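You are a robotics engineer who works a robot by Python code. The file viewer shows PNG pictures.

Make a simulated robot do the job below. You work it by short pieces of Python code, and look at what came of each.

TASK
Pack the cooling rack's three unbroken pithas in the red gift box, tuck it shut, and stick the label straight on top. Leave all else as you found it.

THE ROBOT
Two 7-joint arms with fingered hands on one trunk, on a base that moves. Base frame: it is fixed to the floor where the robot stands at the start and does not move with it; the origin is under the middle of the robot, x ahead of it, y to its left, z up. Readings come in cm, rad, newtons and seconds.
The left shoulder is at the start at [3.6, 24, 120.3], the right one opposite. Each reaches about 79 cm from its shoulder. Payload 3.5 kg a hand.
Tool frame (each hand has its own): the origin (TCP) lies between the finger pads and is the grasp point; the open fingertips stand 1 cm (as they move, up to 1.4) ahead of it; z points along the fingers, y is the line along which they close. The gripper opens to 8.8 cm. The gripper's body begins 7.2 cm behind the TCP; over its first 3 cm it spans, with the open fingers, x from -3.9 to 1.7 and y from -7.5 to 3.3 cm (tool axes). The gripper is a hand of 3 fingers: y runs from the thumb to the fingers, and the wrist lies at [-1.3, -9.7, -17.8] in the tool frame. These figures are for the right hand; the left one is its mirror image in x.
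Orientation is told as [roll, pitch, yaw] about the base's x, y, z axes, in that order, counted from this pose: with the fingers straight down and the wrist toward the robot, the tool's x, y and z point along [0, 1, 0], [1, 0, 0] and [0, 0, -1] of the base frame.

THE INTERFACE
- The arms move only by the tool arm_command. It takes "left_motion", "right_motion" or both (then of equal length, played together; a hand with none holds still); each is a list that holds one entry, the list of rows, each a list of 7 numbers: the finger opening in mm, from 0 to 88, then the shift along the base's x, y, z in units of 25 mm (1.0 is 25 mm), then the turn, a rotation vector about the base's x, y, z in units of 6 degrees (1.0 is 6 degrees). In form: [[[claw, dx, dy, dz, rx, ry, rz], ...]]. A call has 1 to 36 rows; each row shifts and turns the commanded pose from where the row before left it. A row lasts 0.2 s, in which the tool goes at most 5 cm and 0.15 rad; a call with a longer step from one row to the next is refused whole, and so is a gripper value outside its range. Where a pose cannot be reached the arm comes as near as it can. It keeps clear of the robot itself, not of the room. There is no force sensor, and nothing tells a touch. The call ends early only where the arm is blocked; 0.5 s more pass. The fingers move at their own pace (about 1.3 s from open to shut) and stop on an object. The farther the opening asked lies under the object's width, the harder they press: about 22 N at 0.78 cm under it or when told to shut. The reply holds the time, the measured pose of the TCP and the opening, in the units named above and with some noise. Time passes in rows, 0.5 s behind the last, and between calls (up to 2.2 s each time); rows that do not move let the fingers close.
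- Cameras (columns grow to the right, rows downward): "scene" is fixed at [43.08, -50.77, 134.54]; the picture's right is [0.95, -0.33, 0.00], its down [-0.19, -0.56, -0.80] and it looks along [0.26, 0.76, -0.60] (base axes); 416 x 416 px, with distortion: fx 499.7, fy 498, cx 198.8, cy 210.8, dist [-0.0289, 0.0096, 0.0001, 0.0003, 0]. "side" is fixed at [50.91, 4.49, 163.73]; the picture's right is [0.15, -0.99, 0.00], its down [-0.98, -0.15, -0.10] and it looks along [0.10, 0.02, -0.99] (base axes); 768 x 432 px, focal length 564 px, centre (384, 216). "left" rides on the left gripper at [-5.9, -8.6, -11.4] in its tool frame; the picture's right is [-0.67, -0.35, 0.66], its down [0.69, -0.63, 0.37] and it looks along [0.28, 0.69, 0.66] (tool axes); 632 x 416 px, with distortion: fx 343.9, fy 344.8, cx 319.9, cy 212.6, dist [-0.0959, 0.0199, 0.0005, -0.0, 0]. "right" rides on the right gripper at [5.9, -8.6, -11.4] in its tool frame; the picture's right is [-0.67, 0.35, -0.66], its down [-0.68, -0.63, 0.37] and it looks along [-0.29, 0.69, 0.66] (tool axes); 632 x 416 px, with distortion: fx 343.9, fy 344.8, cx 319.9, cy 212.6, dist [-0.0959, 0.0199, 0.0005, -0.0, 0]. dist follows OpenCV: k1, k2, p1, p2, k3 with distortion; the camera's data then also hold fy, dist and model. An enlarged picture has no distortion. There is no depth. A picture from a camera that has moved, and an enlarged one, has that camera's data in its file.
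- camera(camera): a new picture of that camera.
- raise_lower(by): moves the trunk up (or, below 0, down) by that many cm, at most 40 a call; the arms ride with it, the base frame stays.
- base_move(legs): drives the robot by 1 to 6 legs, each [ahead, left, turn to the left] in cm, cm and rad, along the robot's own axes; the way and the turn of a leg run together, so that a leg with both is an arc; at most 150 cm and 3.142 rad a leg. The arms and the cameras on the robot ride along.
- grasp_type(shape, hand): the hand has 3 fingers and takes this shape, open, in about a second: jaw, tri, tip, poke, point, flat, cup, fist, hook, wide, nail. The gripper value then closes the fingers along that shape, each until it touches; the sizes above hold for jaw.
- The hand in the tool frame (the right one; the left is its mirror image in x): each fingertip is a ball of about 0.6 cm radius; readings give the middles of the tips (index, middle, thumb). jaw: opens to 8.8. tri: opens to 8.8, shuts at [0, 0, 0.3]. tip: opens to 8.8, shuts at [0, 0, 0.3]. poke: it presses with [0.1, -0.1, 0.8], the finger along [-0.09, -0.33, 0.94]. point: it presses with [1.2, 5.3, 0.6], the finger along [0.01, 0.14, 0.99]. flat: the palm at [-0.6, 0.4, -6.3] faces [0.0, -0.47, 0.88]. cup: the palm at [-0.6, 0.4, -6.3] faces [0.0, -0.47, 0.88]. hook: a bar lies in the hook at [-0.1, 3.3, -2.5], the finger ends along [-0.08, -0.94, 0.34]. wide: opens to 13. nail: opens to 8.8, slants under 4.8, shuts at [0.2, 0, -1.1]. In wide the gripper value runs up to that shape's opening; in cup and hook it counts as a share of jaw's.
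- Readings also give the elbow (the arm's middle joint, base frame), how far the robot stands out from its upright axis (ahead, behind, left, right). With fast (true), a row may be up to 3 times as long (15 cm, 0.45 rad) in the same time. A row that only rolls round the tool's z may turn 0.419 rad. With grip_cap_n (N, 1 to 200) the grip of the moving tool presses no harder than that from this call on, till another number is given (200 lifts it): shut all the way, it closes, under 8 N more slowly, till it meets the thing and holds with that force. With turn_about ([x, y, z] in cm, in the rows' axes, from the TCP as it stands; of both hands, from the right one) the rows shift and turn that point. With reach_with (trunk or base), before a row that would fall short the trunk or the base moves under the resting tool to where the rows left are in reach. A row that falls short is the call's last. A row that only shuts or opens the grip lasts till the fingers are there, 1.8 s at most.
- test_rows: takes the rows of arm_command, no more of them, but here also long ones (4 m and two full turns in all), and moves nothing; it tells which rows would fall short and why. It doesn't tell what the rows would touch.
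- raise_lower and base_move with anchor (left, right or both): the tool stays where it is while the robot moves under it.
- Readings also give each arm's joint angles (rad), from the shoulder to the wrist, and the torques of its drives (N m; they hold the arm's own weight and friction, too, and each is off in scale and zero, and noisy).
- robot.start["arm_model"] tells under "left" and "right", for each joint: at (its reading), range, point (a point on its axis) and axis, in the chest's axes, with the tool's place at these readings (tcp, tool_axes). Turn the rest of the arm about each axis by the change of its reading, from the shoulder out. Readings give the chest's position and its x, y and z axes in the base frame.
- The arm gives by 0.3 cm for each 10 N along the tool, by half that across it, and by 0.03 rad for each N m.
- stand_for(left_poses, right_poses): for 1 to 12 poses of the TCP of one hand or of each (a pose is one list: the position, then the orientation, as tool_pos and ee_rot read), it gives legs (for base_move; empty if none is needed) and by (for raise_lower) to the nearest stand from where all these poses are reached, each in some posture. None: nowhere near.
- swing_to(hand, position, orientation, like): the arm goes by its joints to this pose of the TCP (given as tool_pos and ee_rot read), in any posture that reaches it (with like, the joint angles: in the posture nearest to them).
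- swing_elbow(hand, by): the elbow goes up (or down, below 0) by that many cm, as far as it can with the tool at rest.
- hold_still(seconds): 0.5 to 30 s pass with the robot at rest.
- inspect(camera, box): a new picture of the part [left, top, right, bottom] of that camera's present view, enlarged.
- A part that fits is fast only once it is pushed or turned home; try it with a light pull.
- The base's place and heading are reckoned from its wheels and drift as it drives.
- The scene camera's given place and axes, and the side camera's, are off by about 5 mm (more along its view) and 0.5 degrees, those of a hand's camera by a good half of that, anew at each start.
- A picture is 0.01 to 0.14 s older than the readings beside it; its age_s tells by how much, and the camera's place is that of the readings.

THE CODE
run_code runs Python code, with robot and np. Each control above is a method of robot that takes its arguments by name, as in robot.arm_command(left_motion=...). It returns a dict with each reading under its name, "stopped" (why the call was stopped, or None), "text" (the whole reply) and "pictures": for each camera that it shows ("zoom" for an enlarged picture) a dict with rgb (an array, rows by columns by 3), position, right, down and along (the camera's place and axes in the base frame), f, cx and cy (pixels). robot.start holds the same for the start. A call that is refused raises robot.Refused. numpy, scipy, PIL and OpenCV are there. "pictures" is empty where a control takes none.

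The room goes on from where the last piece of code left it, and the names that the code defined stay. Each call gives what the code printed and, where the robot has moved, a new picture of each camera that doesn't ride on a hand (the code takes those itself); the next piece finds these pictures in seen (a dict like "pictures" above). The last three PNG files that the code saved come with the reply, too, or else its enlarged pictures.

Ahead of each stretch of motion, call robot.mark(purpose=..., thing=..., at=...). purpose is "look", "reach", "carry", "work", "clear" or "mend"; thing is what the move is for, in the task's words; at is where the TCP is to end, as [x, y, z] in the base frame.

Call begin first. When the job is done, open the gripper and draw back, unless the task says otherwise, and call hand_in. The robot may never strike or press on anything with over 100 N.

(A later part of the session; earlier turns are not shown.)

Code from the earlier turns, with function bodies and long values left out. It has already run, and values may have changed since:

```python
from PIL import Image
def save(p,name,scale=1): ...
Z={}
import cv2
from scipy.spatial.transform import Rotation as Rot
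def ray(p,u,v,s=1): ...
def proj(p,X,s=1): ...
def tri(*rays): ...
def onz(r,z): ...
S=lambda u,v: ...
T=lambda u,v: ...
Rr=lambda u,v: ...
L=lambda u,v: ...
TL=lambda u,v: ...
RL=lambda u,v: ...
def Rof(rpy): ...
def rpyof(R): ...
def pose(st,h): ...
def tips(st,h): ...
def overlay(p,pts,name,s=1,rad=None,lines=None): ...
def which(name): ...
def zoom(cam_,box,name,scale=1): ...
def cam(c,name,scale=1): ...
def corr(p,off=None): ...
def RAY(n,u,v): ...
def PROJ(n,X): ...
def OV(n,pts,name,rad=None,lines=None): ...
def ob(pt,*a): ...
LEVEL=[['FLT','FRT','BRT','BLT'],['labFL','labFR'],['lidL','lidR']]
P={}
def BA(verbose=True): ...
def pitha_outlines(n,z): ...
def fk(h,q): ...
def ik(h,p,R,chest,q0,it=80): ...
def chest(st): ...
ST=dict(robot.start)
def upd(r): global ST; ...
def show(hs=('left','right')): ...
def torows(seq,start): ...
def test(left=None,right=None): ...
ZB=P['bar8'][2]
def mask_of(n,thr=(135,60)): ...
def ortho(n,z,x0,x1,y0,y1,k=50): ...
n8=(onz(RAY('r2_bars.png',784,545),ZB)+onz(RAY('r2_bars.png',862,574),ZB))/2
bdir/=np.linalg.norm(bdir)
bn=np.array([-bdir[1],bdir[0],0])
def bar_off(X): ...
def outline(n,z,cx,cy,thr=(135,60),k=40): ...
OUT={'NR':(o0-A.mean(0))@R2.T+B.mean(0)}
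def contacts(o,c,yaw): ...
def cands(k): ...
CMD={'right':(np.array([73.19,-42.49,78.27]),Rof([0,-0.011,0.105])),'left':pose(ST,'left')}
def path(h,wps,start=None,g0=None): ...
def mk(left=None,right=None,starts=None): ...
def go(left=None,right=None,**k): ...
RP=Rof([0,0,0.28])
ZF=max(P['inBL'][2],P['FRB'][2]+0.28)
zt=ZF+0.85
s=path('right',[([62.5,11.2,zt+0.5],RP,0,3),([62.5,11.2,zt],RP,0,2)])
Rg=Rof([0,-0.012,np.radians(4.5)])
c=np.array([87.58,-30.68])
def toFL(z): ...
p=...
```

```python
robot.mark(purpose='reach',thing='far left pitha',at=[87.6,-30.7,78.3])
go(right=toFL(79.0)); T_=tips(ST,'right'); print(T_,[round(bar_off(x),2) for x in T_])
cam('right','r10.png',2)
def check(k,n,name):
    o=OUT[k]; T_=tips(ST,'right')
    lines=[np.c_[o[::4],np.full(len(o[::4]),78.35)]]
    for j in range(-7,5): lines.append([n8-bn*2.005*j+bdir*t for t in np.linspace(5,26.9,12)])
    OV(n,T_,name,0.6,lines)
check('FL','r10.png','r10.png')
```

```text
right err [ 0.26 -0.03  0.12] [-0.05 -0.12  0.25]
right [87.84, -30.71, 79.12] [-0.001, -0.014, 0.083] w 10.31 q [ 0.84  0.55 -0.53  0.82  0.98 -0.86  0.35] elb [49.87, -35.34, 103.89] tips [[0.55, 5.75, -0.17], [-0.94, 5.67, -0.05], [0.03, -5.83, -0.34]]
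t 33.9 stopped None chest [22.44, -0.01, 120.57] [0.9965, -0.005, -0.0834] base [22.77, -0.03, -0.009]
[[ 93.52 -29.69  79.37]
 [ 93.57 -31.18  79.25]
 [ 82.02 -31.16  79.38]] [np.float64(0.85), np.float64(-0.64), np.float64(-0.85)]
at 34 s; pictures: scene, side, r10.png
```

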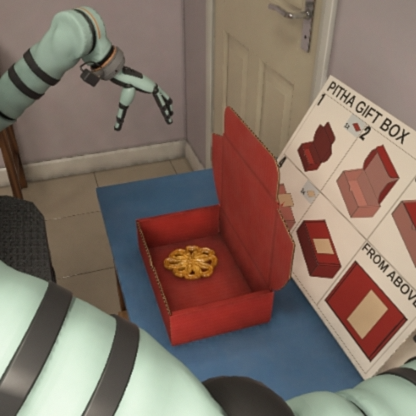

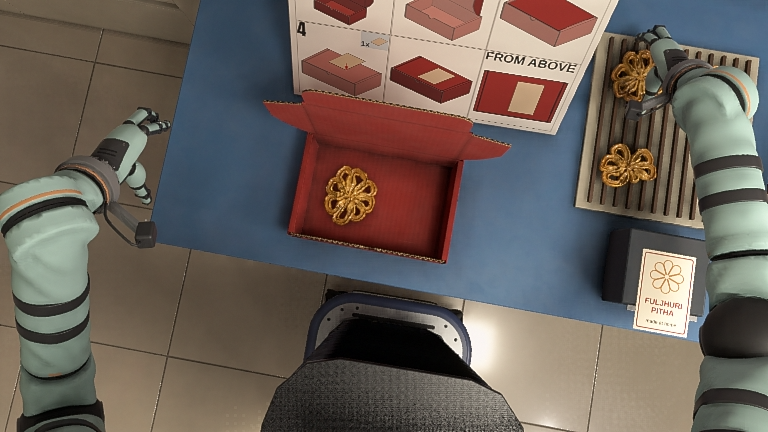

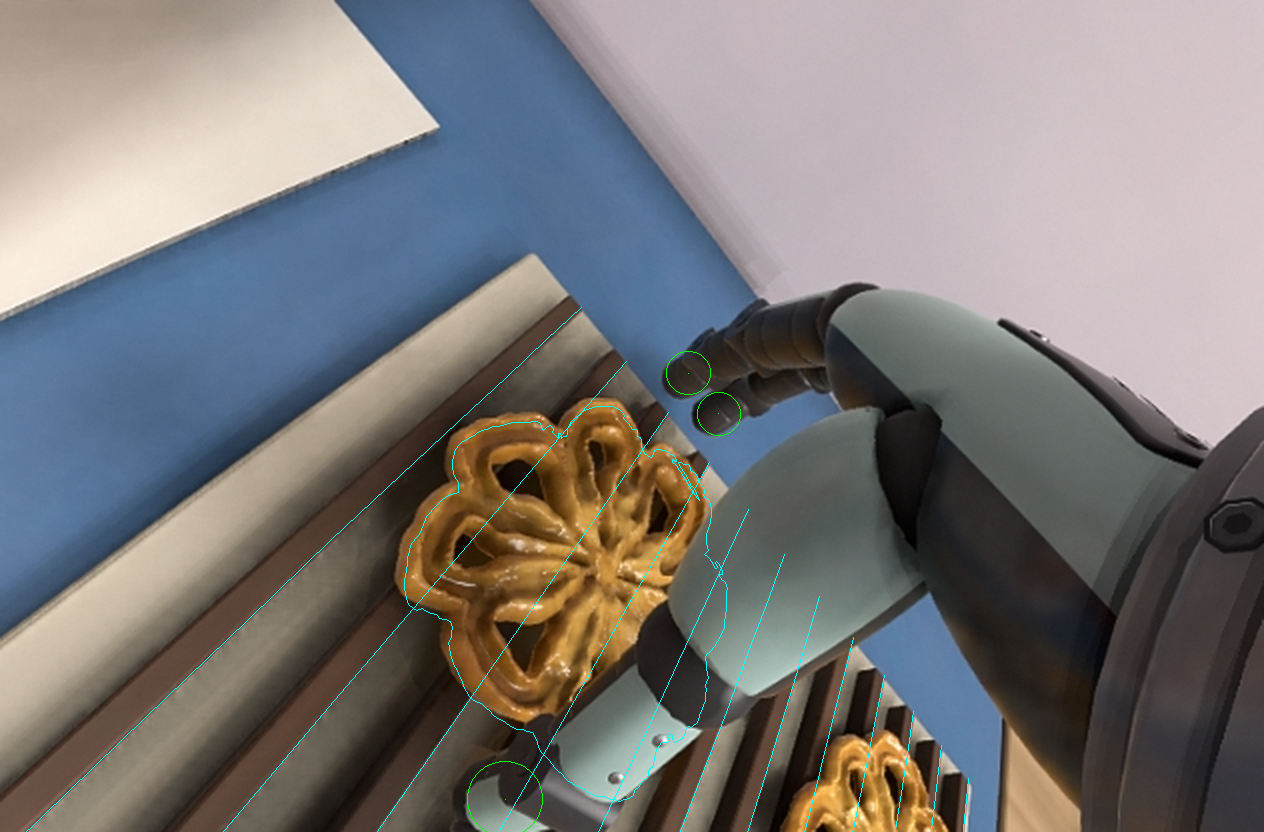

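```python
def avgcam(c,name,scale=2,n=5,box=None):
    ps=[(robot.camera(camera=c)['pictures'][c] if box is None else robot.inspect(camera=c,box=box)['pictures']['zoom']) for _ in range(n)]
    p=dict(ps[-1]); print('spread',np.std([q['position'] for q in ps],0))
    p['position']=np.mean([q['position'] for q in ps],0)
    M=Rot.from_matrix([np.array([q['right'],q['down'],q['along']]).T for q in ps]).mean().as_matrix(); p['right'],p['down'],p['along']=M.T
    p['rgb']=np.mean([q['rgb'] for q in ps],0).astype(np.uint8); p['cam']=c; p['s']=scale; Z[name]=p; save(p,name,scale); return p
avgcam('right','r10b.png')
for uv in [(574,300),(620,356),(300,540),(100,730),(330,690)]:
    X=onz(RAY('r10b.png',*uv),ZB); print(X,bar_off(X))
im=ortho('r10b.png',ZB,80,96,-38,-24,60); im2=ortho('t_p_far.png',ZB,80,96,-38,-24,60)
for I in(im,im2):
    for j in range(-7,0):
        a,b=[n8-bn*2.005*j+bdir*t for t in(12,30)]
        cv2.line(I,(int((-24-a[1])*60),int((96-a[0])*60)),(int((-24-b[1])*60),int((96-b[0])*60)),(0,255,255),1)
Image.fromarray(np.hstack([im,im2])).save('ortho.png')
```

```text
spread [0. 0. 0.]
[ 93.9  -26.19  77.63] 0.3444036657523881
[ 93.85 -28.27  77.63] 0.263880569991759
[ 83.58 -25.92  77.63] 0.4212841967252494
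[ 79.53 -25.91  77.63] 0.3564605728631882
[ 82.04 -28.11  77.63] 0.21160749559551917
at 34 s; pictures: r10b.png, ortho.png
```

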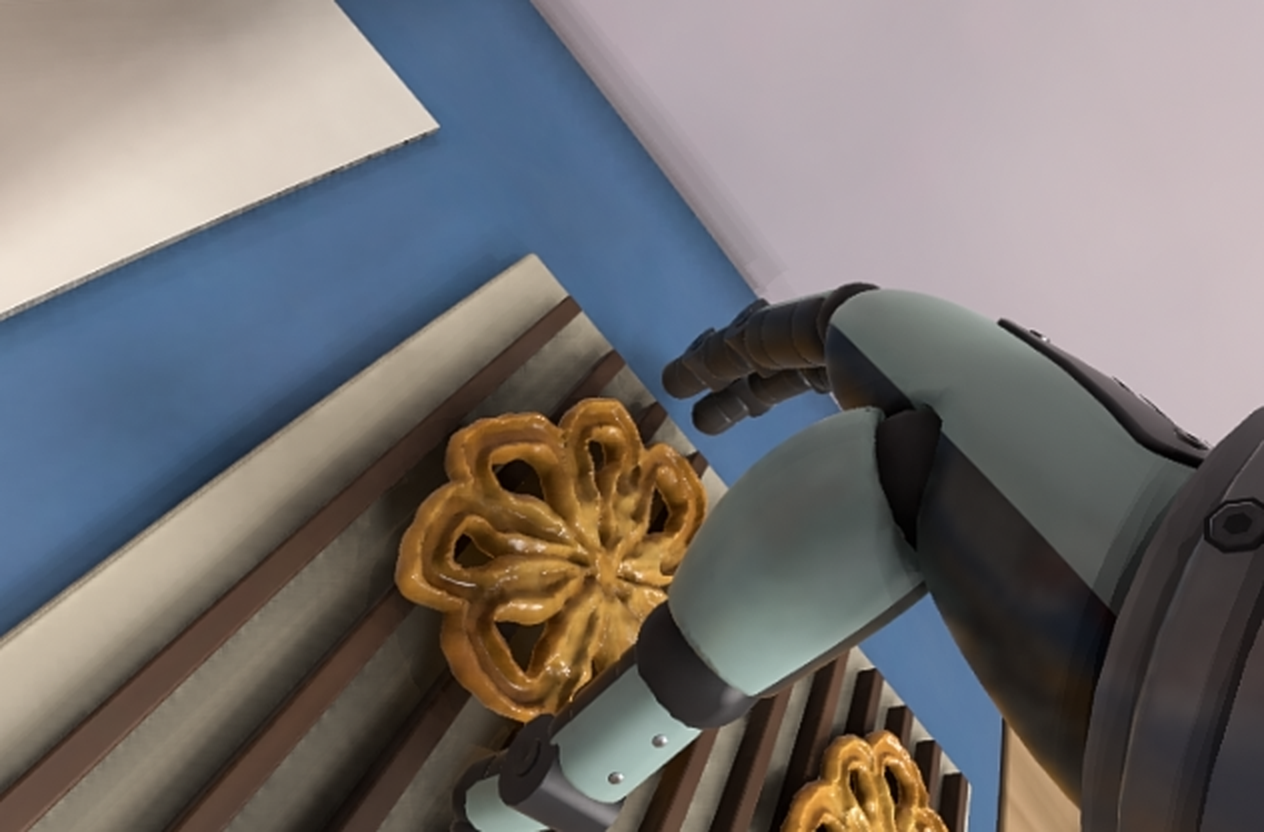

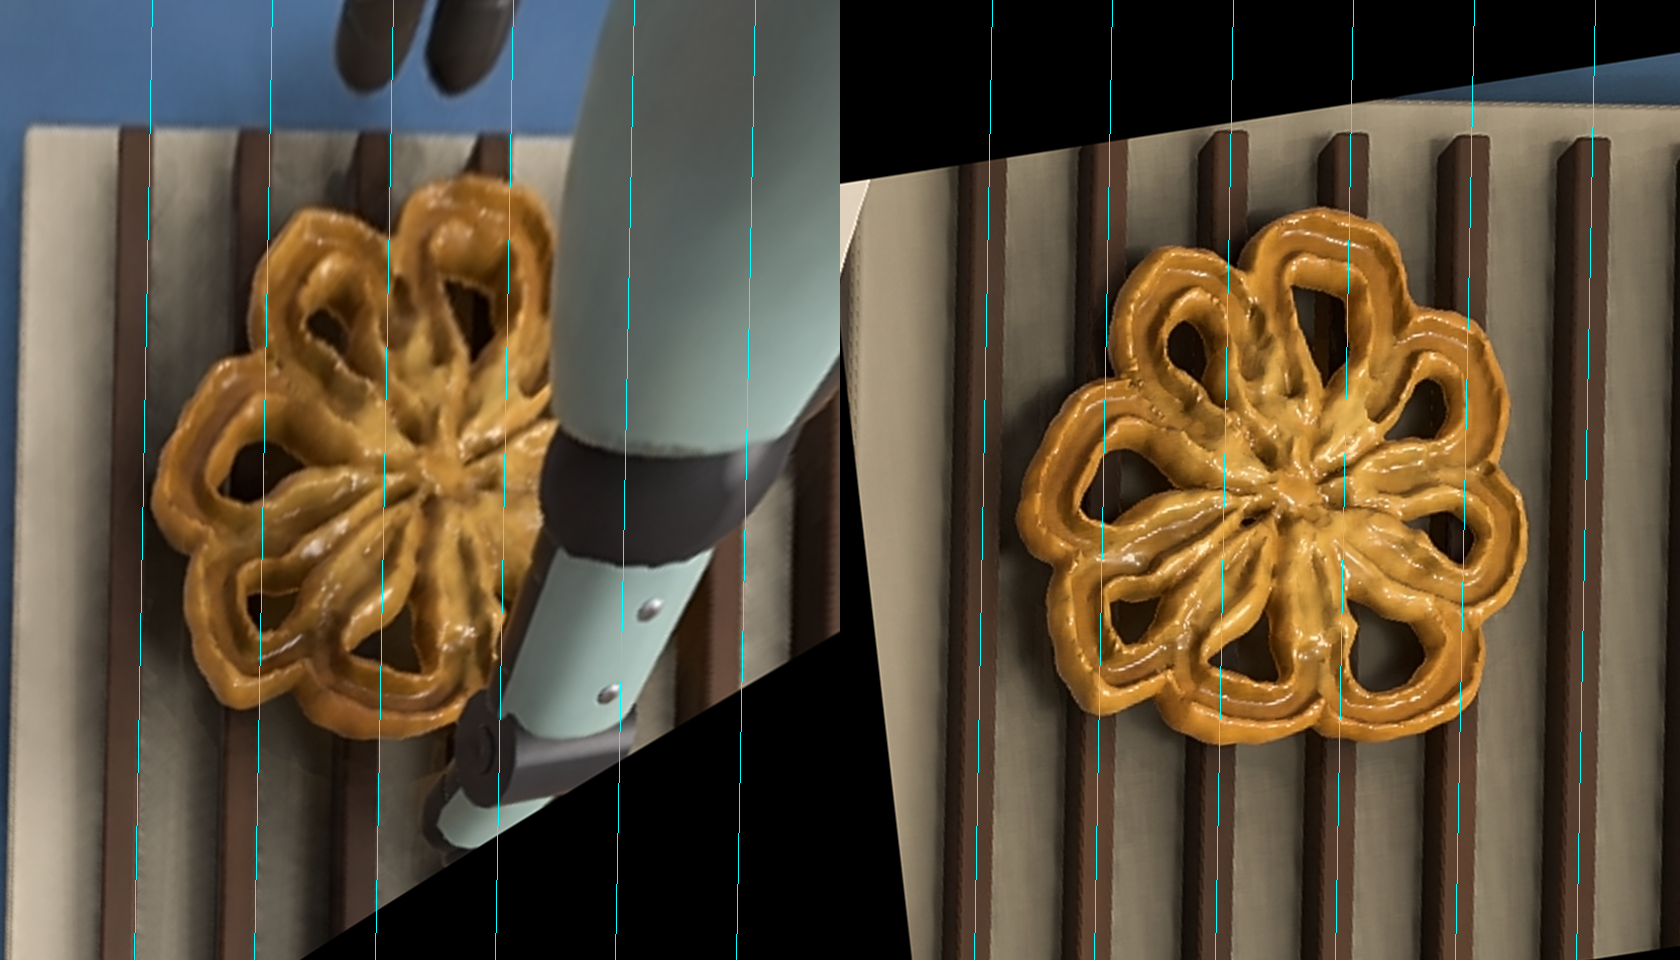

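```python
tgt=CMD['right'][0]+[-0.1,0.2,-0.8]
s=path('right',[(tgt,Rg,100,2)])+[(tgt,Rg,0)]*3
go(right=s,grip_cap_n=4); T_=tips(ST,'right'); print(T_)
cam('right','r11.png',1.5)
if ST['right_width']>7.2:
    robot.mark(purpose='carry',thing='far left pitha',at=[62.3,2.4,77.4])
    go(right=path('right',[(tgt+[-0.2,0,2.2],Rg,0,4)]))
    cam('right','r12.png',1.5)
```

```text
right err [ 0.26 -0.01  0.21] [-0.21 -0.25  0.37]
right [87.74, -30.49, 78.41] [-0.004, -0.016, 0.085] w 7.55 q [ 0.84  0.54 -0.54  0.78  0.98 -0.83  0.33] elb [49.88, -34.86, 103.55] tips [[0.55, 4.21, 0.29], [-0.97, 4.52, 0.3], [-0.1, -4.58, 0.23]]
t 36.2 stopped None chest [22.41, 0.0, 120.57] [0.9965, -0.005, -0.0831] base [22.77, -0.03, -0.009]
[[ 91.89 -29.59  78.19]
 [ 92.33 -31.07  78.19]
 [ 83.19 -30.98  78.11]]
right err [-0.14 -0.04 -0.08] [-0.04 -0.18  0.31]
right [87.14, -30.52, 80.32] [-0.001, -0.015, 0.084] w 7.41 q [ 0.81  0.58 -0.52  0.92  0.97 -0.93  0.42] elb [49.16, -36.1, 103.73] tips [[0.58, 4.17, 0.39], [-0.95, 4.46, 0.37], [0.0, -4.55, 0.19]]
t 37.4 stopped None chest [22.44, -0.02, 120.57] [0.9965, -0.005, -0.0834] base [22.77, -0.03, -0.009]
at 37 s; pictures: scene, side, r11.png, r12.png
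```

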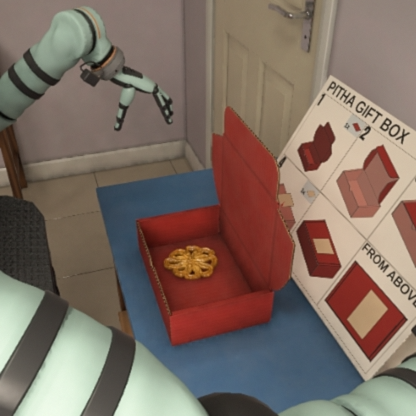

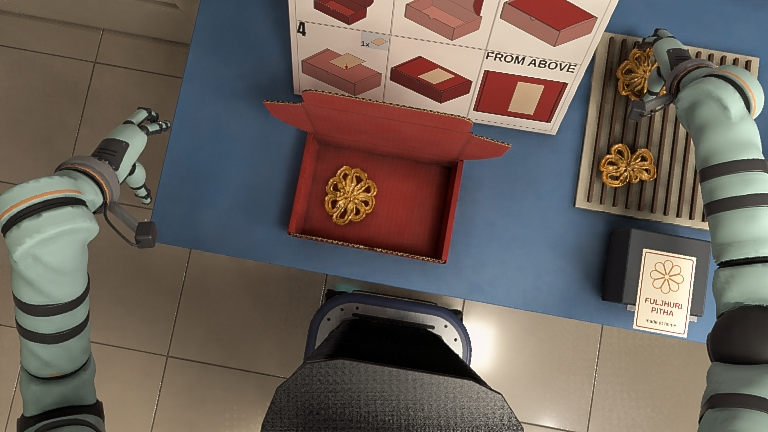

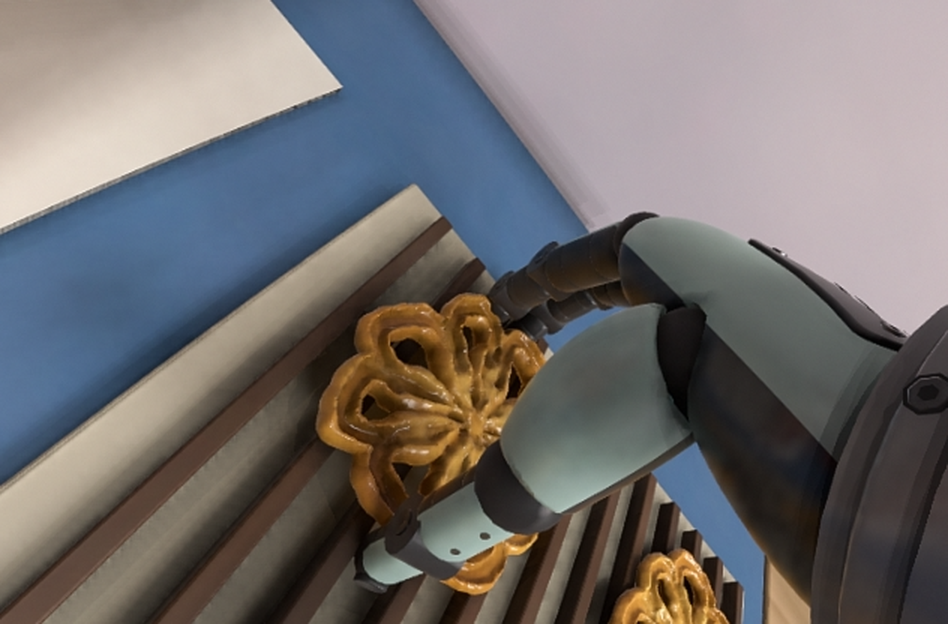

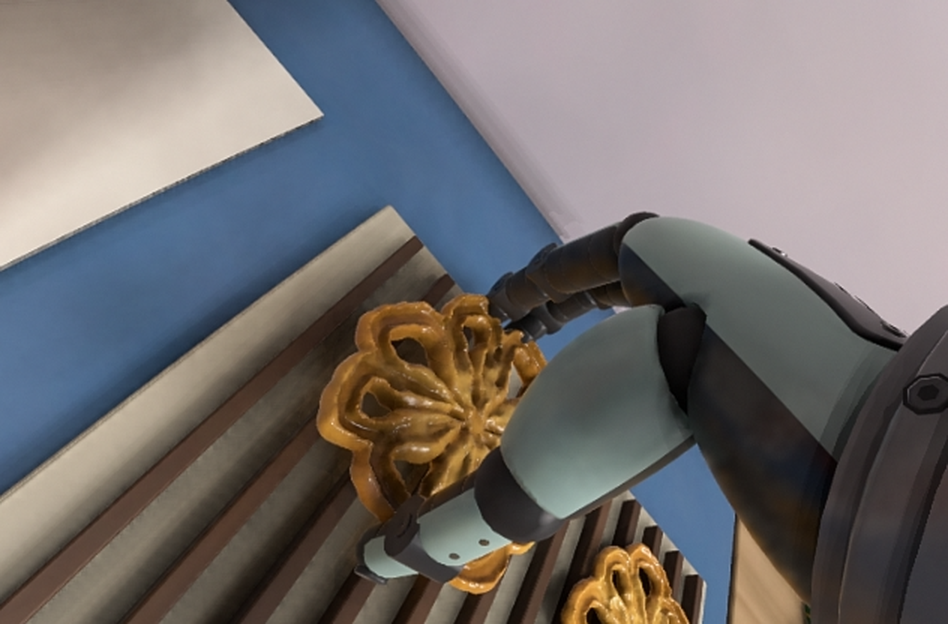

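```python
RP=Rof([0,0,0.14])
s=path('right',[([83,-30.5,86],Rof([0,0,0.09]),0,3),([70,-27.5,89],Rof([0,0,0.1]),0,4),([61.8,-13,89.5],Rof([0,0,0.12]),0,5),([61.8,-0.5,88],RP,0,4),([62.3,2.6,84.3],RP,0,2),([62.4,2.6,79.5],None,0,3)])
test(right=s); go(right=s)
cam('right','r13.png',2); zoom('side',[270,120,480,280],'t_b13.png',1.6)
```

```text
right_motion 21 max step 3.9 max turn 0.006
every row is in reach
right fingertips at the last pose, as now bent (base frame): [[66.5, 3.8, 79.1], [67.0, 2.3, 79.2], [58.0, 1.9, 79.3]]
right err [ 0.04 -0.11  0.07] [-0.11 -0.07 -0.06]
right [62.44, 2.49, 79.57] [-0.002, -0.001, 0.139] w 7.38 q [ 0.6   0.24 -1.06  1.76  0.53 -1.76  1.67] elb [43.3, -27.13, 94.93] tips [[0.49, 4.07, 0.42], [-0.97, 4.53, 0.32], [-0.14, -4.54, 0.22]]
t 42.6 stopped None chest [22.39, 0.07, 120.43] [0.9965, -0.0051, -0.0829] base [22.77, -0.03, -0.009]
at 43 s; pictures: scene, side, r13.png, t_b13.png
```

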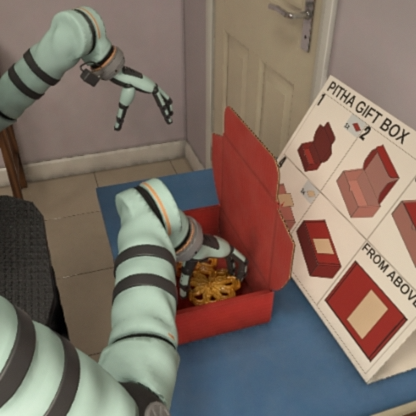

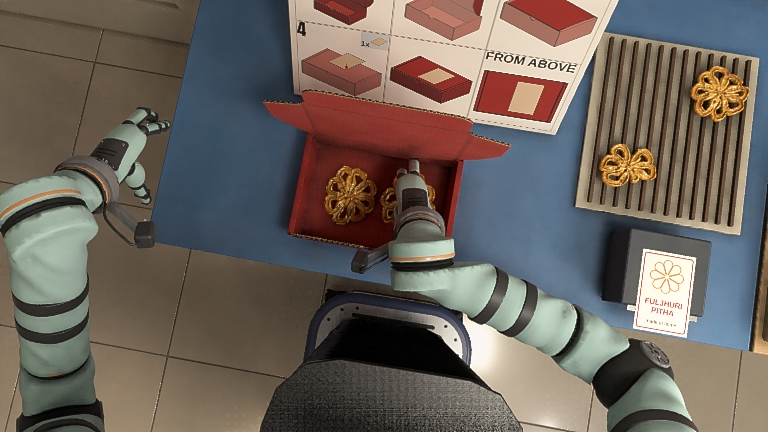

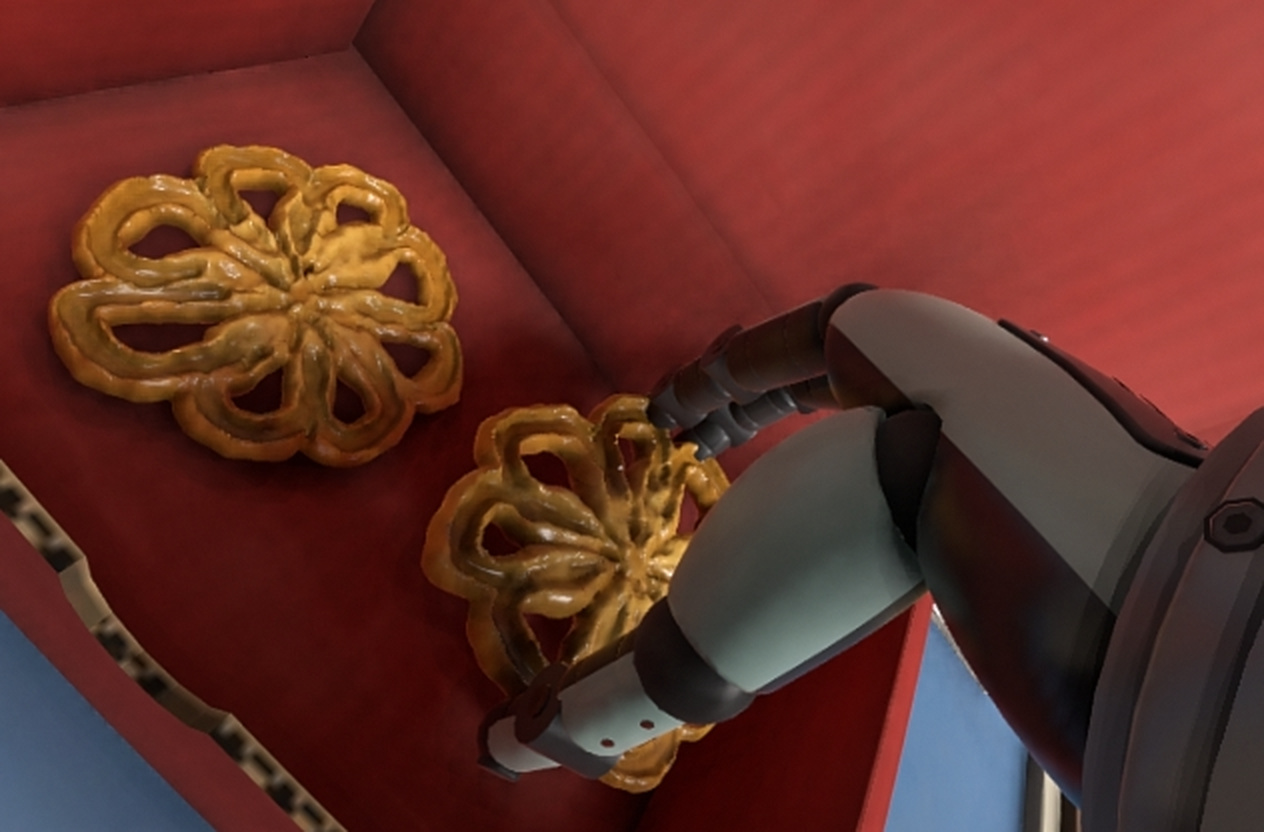

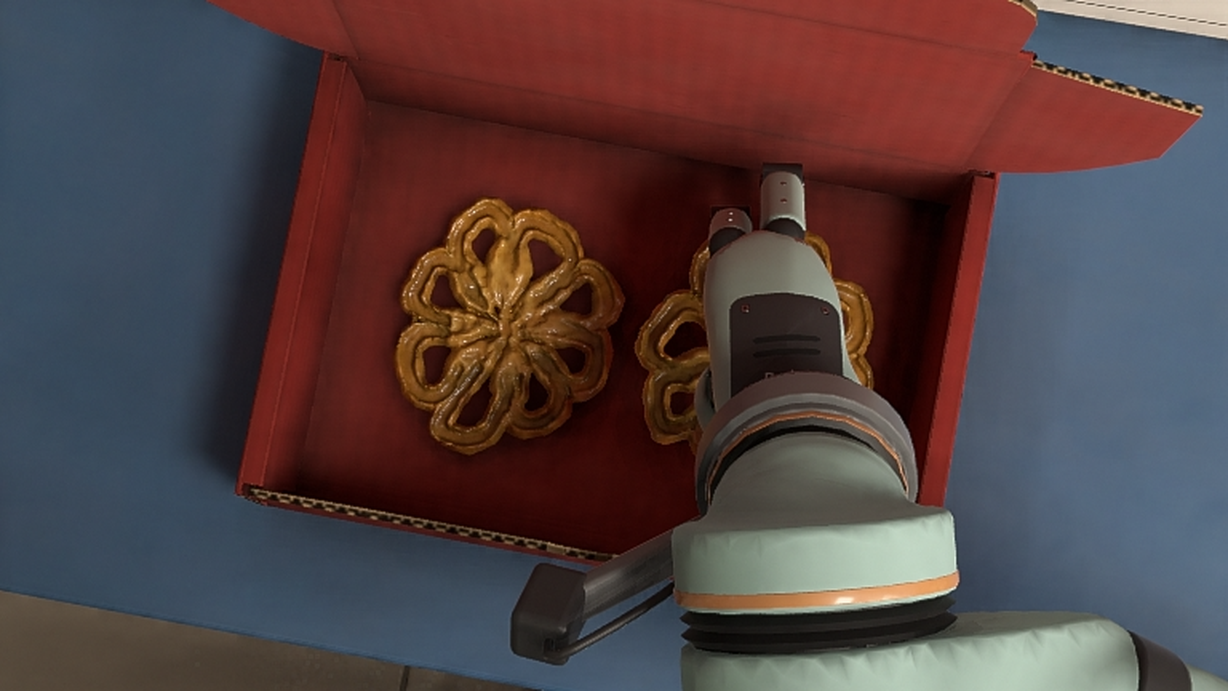

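```python
go(right=path('right',[([62.5,2.85,78],RP,0,2),([62.5,2.85,77.52],RP,0,2)]))
robot.mark(purpose='clear',thing='far left pitha',at=[62.2,2.85,81])
p=CMD['right'][0]
go(right=[(p,RP,92),(p,RP,92)]+path('right',[(p+[-0.2,0,3.2],RP,92,3)],g0=92))
Rg=Rof([0,-0.012,np.radians(-4)]); c=np.array([86.65,-43.85])
def toFR(z): return path('right',[([61.3,0,87.5],Rof([0,0,0.13]),98,3),([62,-17,89.5],Rof([0,0,0.08]),102,5),([74,-35,88.5],Rof([0,0,0]),102,6),([c[0]-0.7,c[1],83.5],Rg,102,4),([c[0],c[1],z],Rg,102,3)])
test(right=toFR(78.2))
```

```text
right err [0.1  0.   0.07] [-0.11 -0.07 -0.06]
right [62.6, 2.85, 77.59] [-0.002, -0.001, 0.139] w 7.65 q [ 0.6   0.23 -1.09  1.69  0.48 -1.68  1.66] elb [43.16, -26.38, 94.92] tips [[0.56, 4.13, 0.4], [-0.97, 4.53, 0.32], [-0.06, -4.6, 0.16]]
t 43.9 stopped None chest [22.39, 0.07, 120.43] [0.9965, -0.0051, -0.0829] base [22.77, -0.03, -0.009]
right err [ 0.08 -0.03  0.05] [ 0.01 -0.06 -0.06]
right [62.38, 2.82, 80.77] [0.0, -0.001, 0.139] w 9.05 q [ 0.6   0.23 -1.05  1.78  0.55 -1.81  1.68] elb [43.14, -26.85, 95.26] tips [[0.6, 5.07, 0.13], [-0.9, 5.31, 0.33], [-0.07, -5.17, -0.06]]
t 46.2 stopped None chest [22.39, 0.07, 120.43] [0.9965, -0.0051, -0.0829] base [22.77, -0.03, -0.009]
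right_motion 21 max step 4.95 max turn 0.018
every row is in reach
right fingertips at the last pose, as now bent (base frame): [[91.8, -43.6, 78.1], [91.8, -45.1, 78.0], [81.5, -43.5, 78.1]]
at 46 s; pictures: scene, side
```

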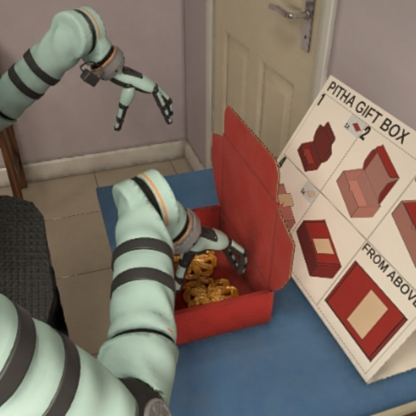

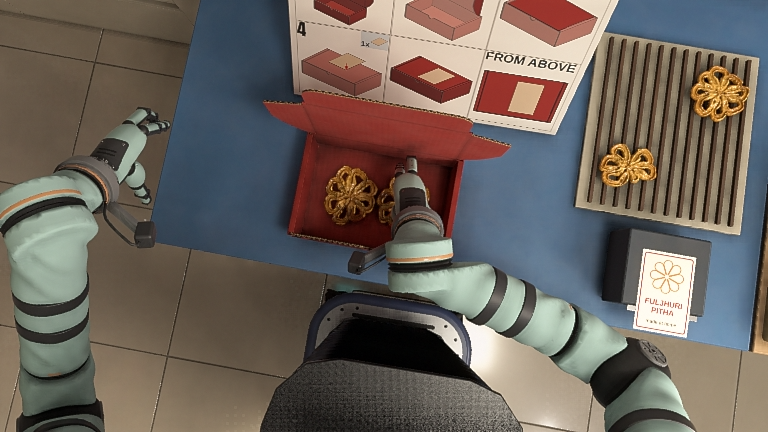

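```python
robot.mark(purpose='reach',thing='far right pitha',at=[86.65,-43.8,78.3])
c=np.array([86.55,-43.8])
s=path('right',[([61.3,0,87.5],Rof([0,0,0.13]),98,3),([62,-17,89.5],Rof([0,0,0.08]),102,6),([74,-35,88.5],Rof([0,0,0]),102,6),([c[0]-0.7,c[1],83.5],Rg,102,5),([c[0],c[1],79],Rg,102,3)])
go(right=s); T_=tips(ST,'right'); print(T_,[round(bar_off(x),2) for x in T_])
cam('right','r14.png',2)
def barcheck(n,cy):
    im=ortho(n,ZB,79,96,cy-7,cy+7,55); im2=ortho(n,78.35,79,96,cy-7,cy+7,55)
    f=lambda a:(int((cy+7-a[1])*55),int((96-a[0])*55))
    for j in range(-7,5):
        a,b=[n8-bn*2.005*j+bdir*t for t in(11,30)]; cv2.line(im,f(a),f(b),(0,255,255),1)
    cv2.polylines(im2,[np.array([f(a) for a in OUT['FR']])],True,(0,255,255),1)
    for I in(im,im2):
        for t in tips(ST,'right'): cv2.circle(I,f(t),33,(0,255,0),1)
    Image.fromarray(np.hstack([im,im2])).save('ortho.png')
barcheck('r14.png',-42)
```

```text
right err [ 0.19 -0.15 -0.06] [-0.45  0.15  0.21]
right [86.74, -43.95, 78.94] [-0.008, -0.01, -0.066] w 9.87 q [ 0.87  0.64 -0.4   0.53  1.14 -0.77  0.04] elb [50.3, -37.8, 106.14] tips [[0.55, 5.25, 0.11], [-0.84, 5.7, -0.09], [-0.01, -5.74, -0.3]]
t 51.4 stopped None chest [22.51, -0.13, 120.44] [0.9965, -0.0049, -0.0835] base [22.77, -0.03, -0.009]
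[[ 92.02 -43.75  78.88]
 [ 92.37 -45.16  79.09]
 [ 81.01 -43.58  79.18]] [np.float64(0.76), np.float64(-0.65), np.float64(0.72)]
at 51 s; pictures: scene, side, r14.png, ortho.png
```

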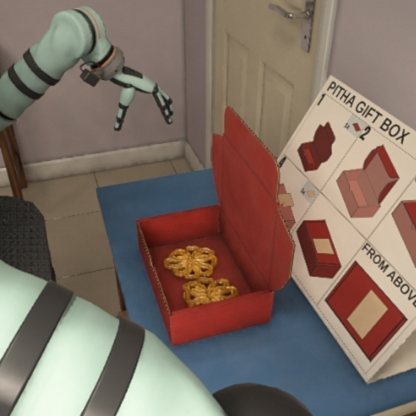

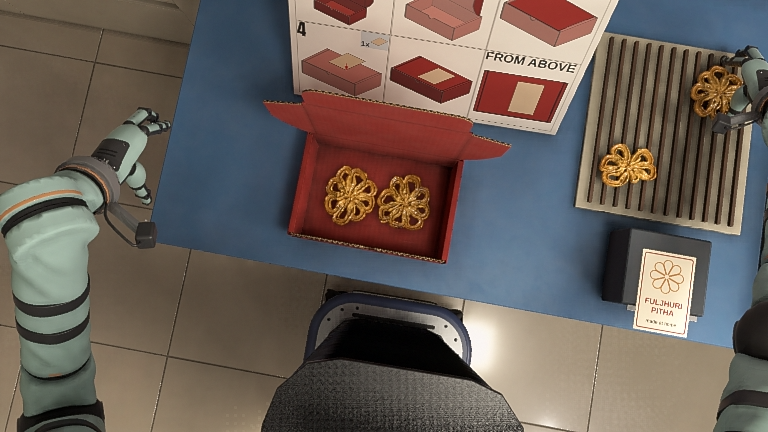

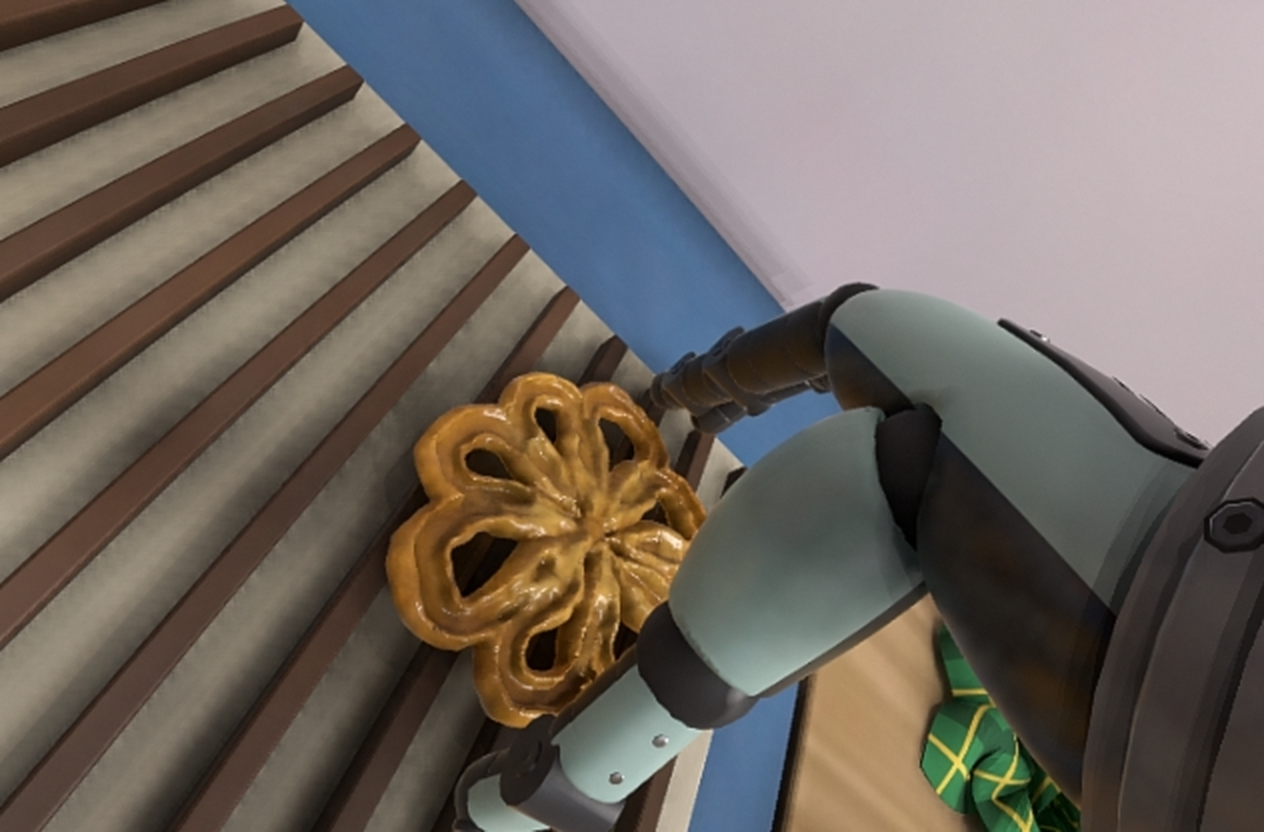

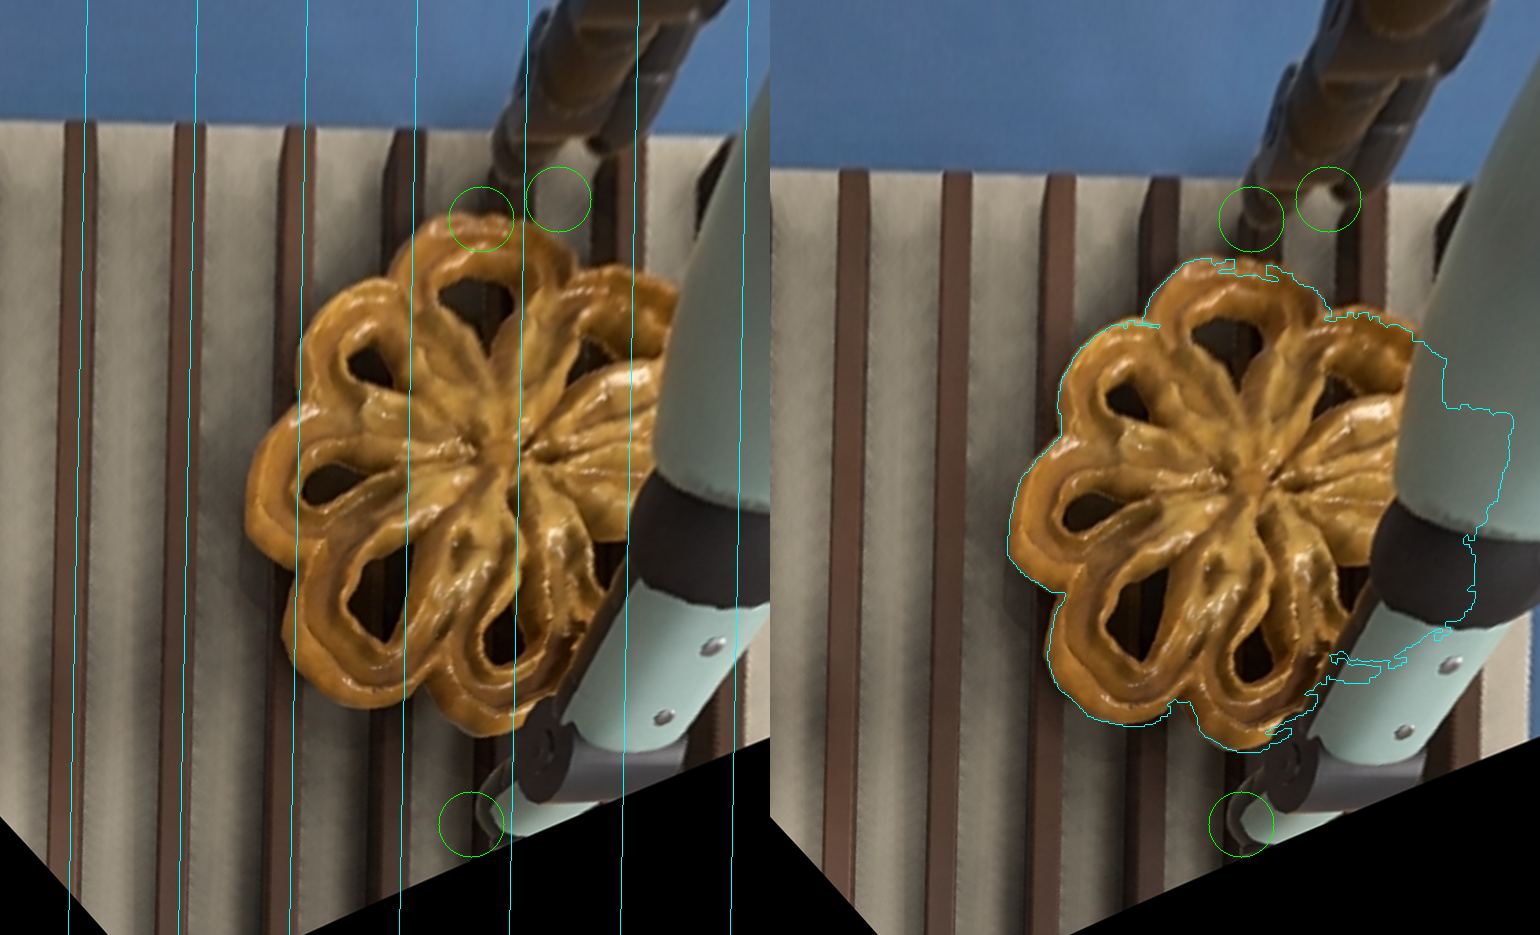

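```python
tgt=CMD['right'][0]+[0.2,0.05,-0.7]
s=path('right',[(tgt,Rg,102,2)])+[(tgt,Rg,0)]*3
go(right=s,grip_cap_n=4); T_=tips(ST,'right'); print(T_)
cam('right','r15.png',1.5)
if ST['right_width']>7.2:
    robot.mark(purpose='carry',thing='far right pitha',at=[62.6,6.9,78.6])
    go(right=path('right',[(tgt+[-0.2,0,2.2],Rg,0,4)]))
    cam('right','r16.png',1.5)
```

```text
right err [ 0.16 -0.08  0.11] [-0.56  0.21  0.21]
right [86.91, -43.83, 78.41] [-0.01, -0.009, -0.066] w 8.35 q [ 0.91  0.61 -0.39  0.42  1.17 -0.73 -0.05] elb [51.21, -36.38, 106.31] tips [[0.58, 4.69, 0.21], [-0.87, 4.23, 0.3], [-0.03, -5.33, -0.01]]
t 53.3 stopped None chest [22.56, -0.01, 120.48] [0.9965, -0.0051, -0.0833] base [22.77, -0.03, -0.009]
[[ 91.63 -43.56  78.24]
 [ 91.08 -44.98  78.16]
 [ 81.59 -43.51  78.37]]
right err [ 0.04 -0.03  0.02] [-0.39  0.2   0.21]
right [86.59, -43.78, 80.52] [-0.007, -0.009, -0.066] w 6.75 q [ 0.84  0.68 -0.4   0.65  1.12 -0.84  0.14] elb [49.36, -38.78, 105.87] tips [[0.44, 4.79, 0.29], [-0.91, 0.97, 0.31], [-0.02, -5.18, 0.11]]
t 55.6 stopped None chest [22.6, -0.22, 120.46] [0.9965, -0.005, -0.0836] base [22.77, -0.03, -0.009]
at 56 s; pictures: scene, side, r15.png, r16.png
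```

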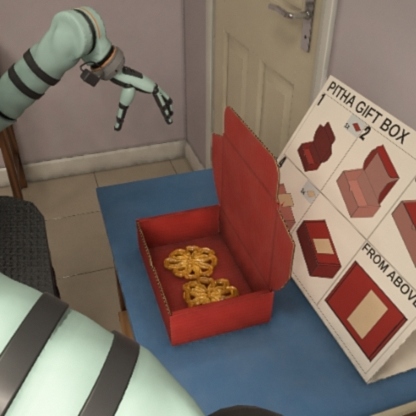

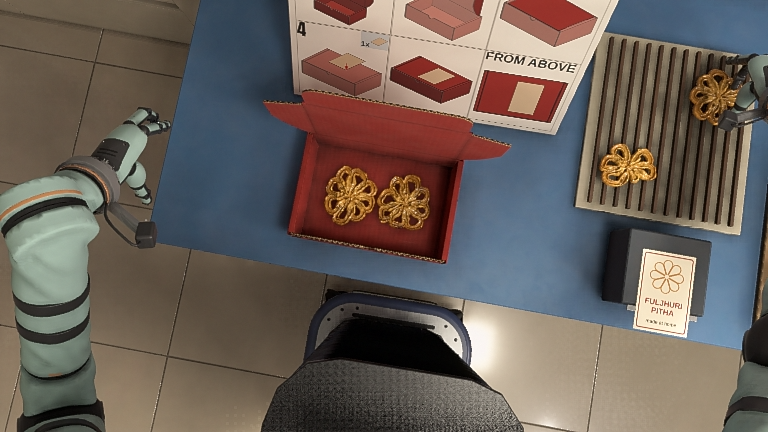

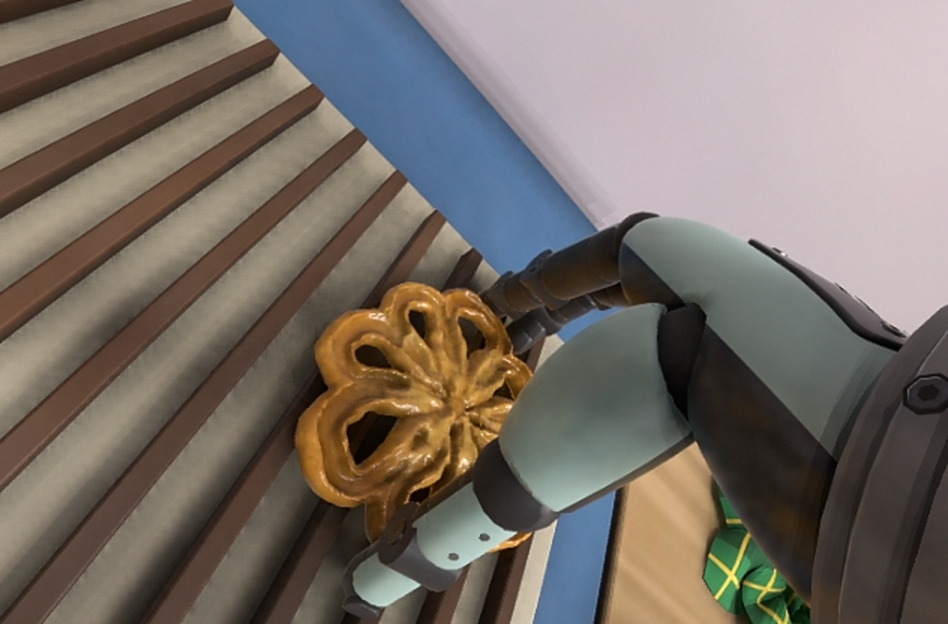

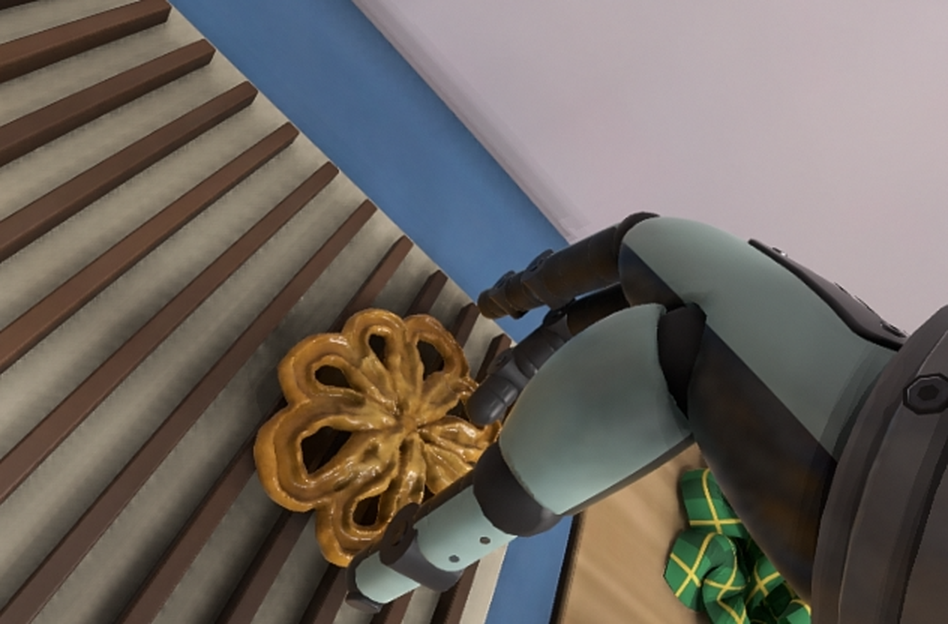

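```python
zoom('side',[675,55,765,135],'t_fr2.png',1.5)
cam('right','r17.png',2)
im=ortho('t_fr2.png',78.35,81,93,-50,-38,60); im2=ortho('r17.png',78.35,81,93,-50,-38,60); im3=ortho('t_p_far.png',78.35,81,93,-50,-38,60)
# rigid fit old -> new by masks
def msk(I,t=(140,60)):
    h=cv2.cvtColor(I,cv2.COLOR_RGB2HSV); return ((h[...,1]>t[0])&(h[...,2]>t[1])&(h[...,0]>12)&(h[...,0]<28)).astype(np.float32)
g=lambda I: cv2.GaussianBlur(msk(I),(0,0),3)
valid=np.zeros(im.shape[:2],np.uint8); valid[:,:430]=1
W=np.eye(2,3,dtype=np.float32); cc_,W=cv2.findTransformECC(g(im3),g(im),W,cv2.MOTION_EUCLIDEAN,(3,200,1e-6),valid); print(cc_,W)
o_,_=outline('t_p_far.png',78.35,87,-43.7,(135,60))
px=np.c_[(-38-o_[:,1])*60,(93-o_[:,0])*60]@W[:,:2].T+W[:,2]
OUT['FR']=np.c_[93-px[:,1]/60,-38-px[:,0]/60]
for I in(im,im2):
    cv2.polylines(I,[px.astype(np.int32)],True,(0,255,255),1)
    for j in range(-1,5):
        a,b=[n8-bn*2.005*j+bdir*t for t in(11,30)]; f=lambda a:(int((-38-a[1])*60),int((93-a[0])*60)); cv2.line(I,f(a),f(b),(0,255,0),1)
Image.fromarray(np.hstack([im,im2])).save('ortho.png')
cen,out=cands('FR'); print(cen); seen_=[]
for a in out:
    if any(abs(a[1]-b[1])<3 and abs(a[2]-b[2])<0.3 for b in seen_): continue
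    seen_.append(a); print('  yaw %.0f off %.2f'%(a[1],a[2]),a[3],a[4],'y',a[5][:,1],'ang',a[5][:,2].round())
    if len(seen_)>10: break
```

```text
0.9254342238218645 [[ 1.   -0.02 -0.06]
 [ 0.02  1.   29.36]]
[ 86.21 -43.66]
  yaw -5 off -0.30 [0.46 0.46 0.  ] [ 86.19 -43.86] y [ 5.08  4.6  -5.12] ang [10. 25.  3.]
  yaw 6 off 0.70 [0.48 0.47 0.24] [ 86.13 -42.86] y [ 4.84  5.13 -5.06] ang [-40.   7.  -7.]
  yaw -15 off 0.60 [0.52 0.51 0.51] [ 86.39 -42.98] y [ 4.94  4.74 -4.91] ang [-2.  7. 29.]
  yaw 15 off -0.15 [0.52 0.5  0.51] [ 86.22 -43.7 ] y [ 5.02  5.04 -4.67] ang [-22.  16.  28.]
  yaw 19 off -0.50 [0.52 0.52 0.43] [ 86.34 -44.03] y [ 5.04  4.96 -4.23] ang [-19.  20. -20.]
  yaw -8 off -0.10 [0.53 0.42 0.53] [ 86.21 -43.66] y [ 5.04  4.63 -5.06] ang [14. 26. -9.]
  yaw -30 off -0.30 [0.55 0.54 0.49] [ 86.11 -43.83] y [ 4.55  4.78 -5.17] ang [-30.   7.  28.]
  yaw -2 off -0.40 [0.16 0.54 0.55] [ 86.2  -43.96] y [ 5.1   4.58 -5.09] ang [-0. 14.  7.]
  yaw 7 off 0.40 [0.58 0.17 0.58] [ 86.15 -43.16] y [ 4.99  5.09 -5.07] ang [-27.  16.  -2.]
  yaw -26 off -0.50 [0.45 0.58 0.58] [ 86.04 -44.02] y [ 4.53  4.71 -4.86] ang [30.  4. 41.]
  yaw 34 off 0.60 [0.58 0.59 0.54] [ 85.82 -43.08] y [ 4.68  4.65 -4.2 ] ang [-13.  12. -36.]
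at 59 s; pictures: t_fr2.png, r17.png, ortho.png
```

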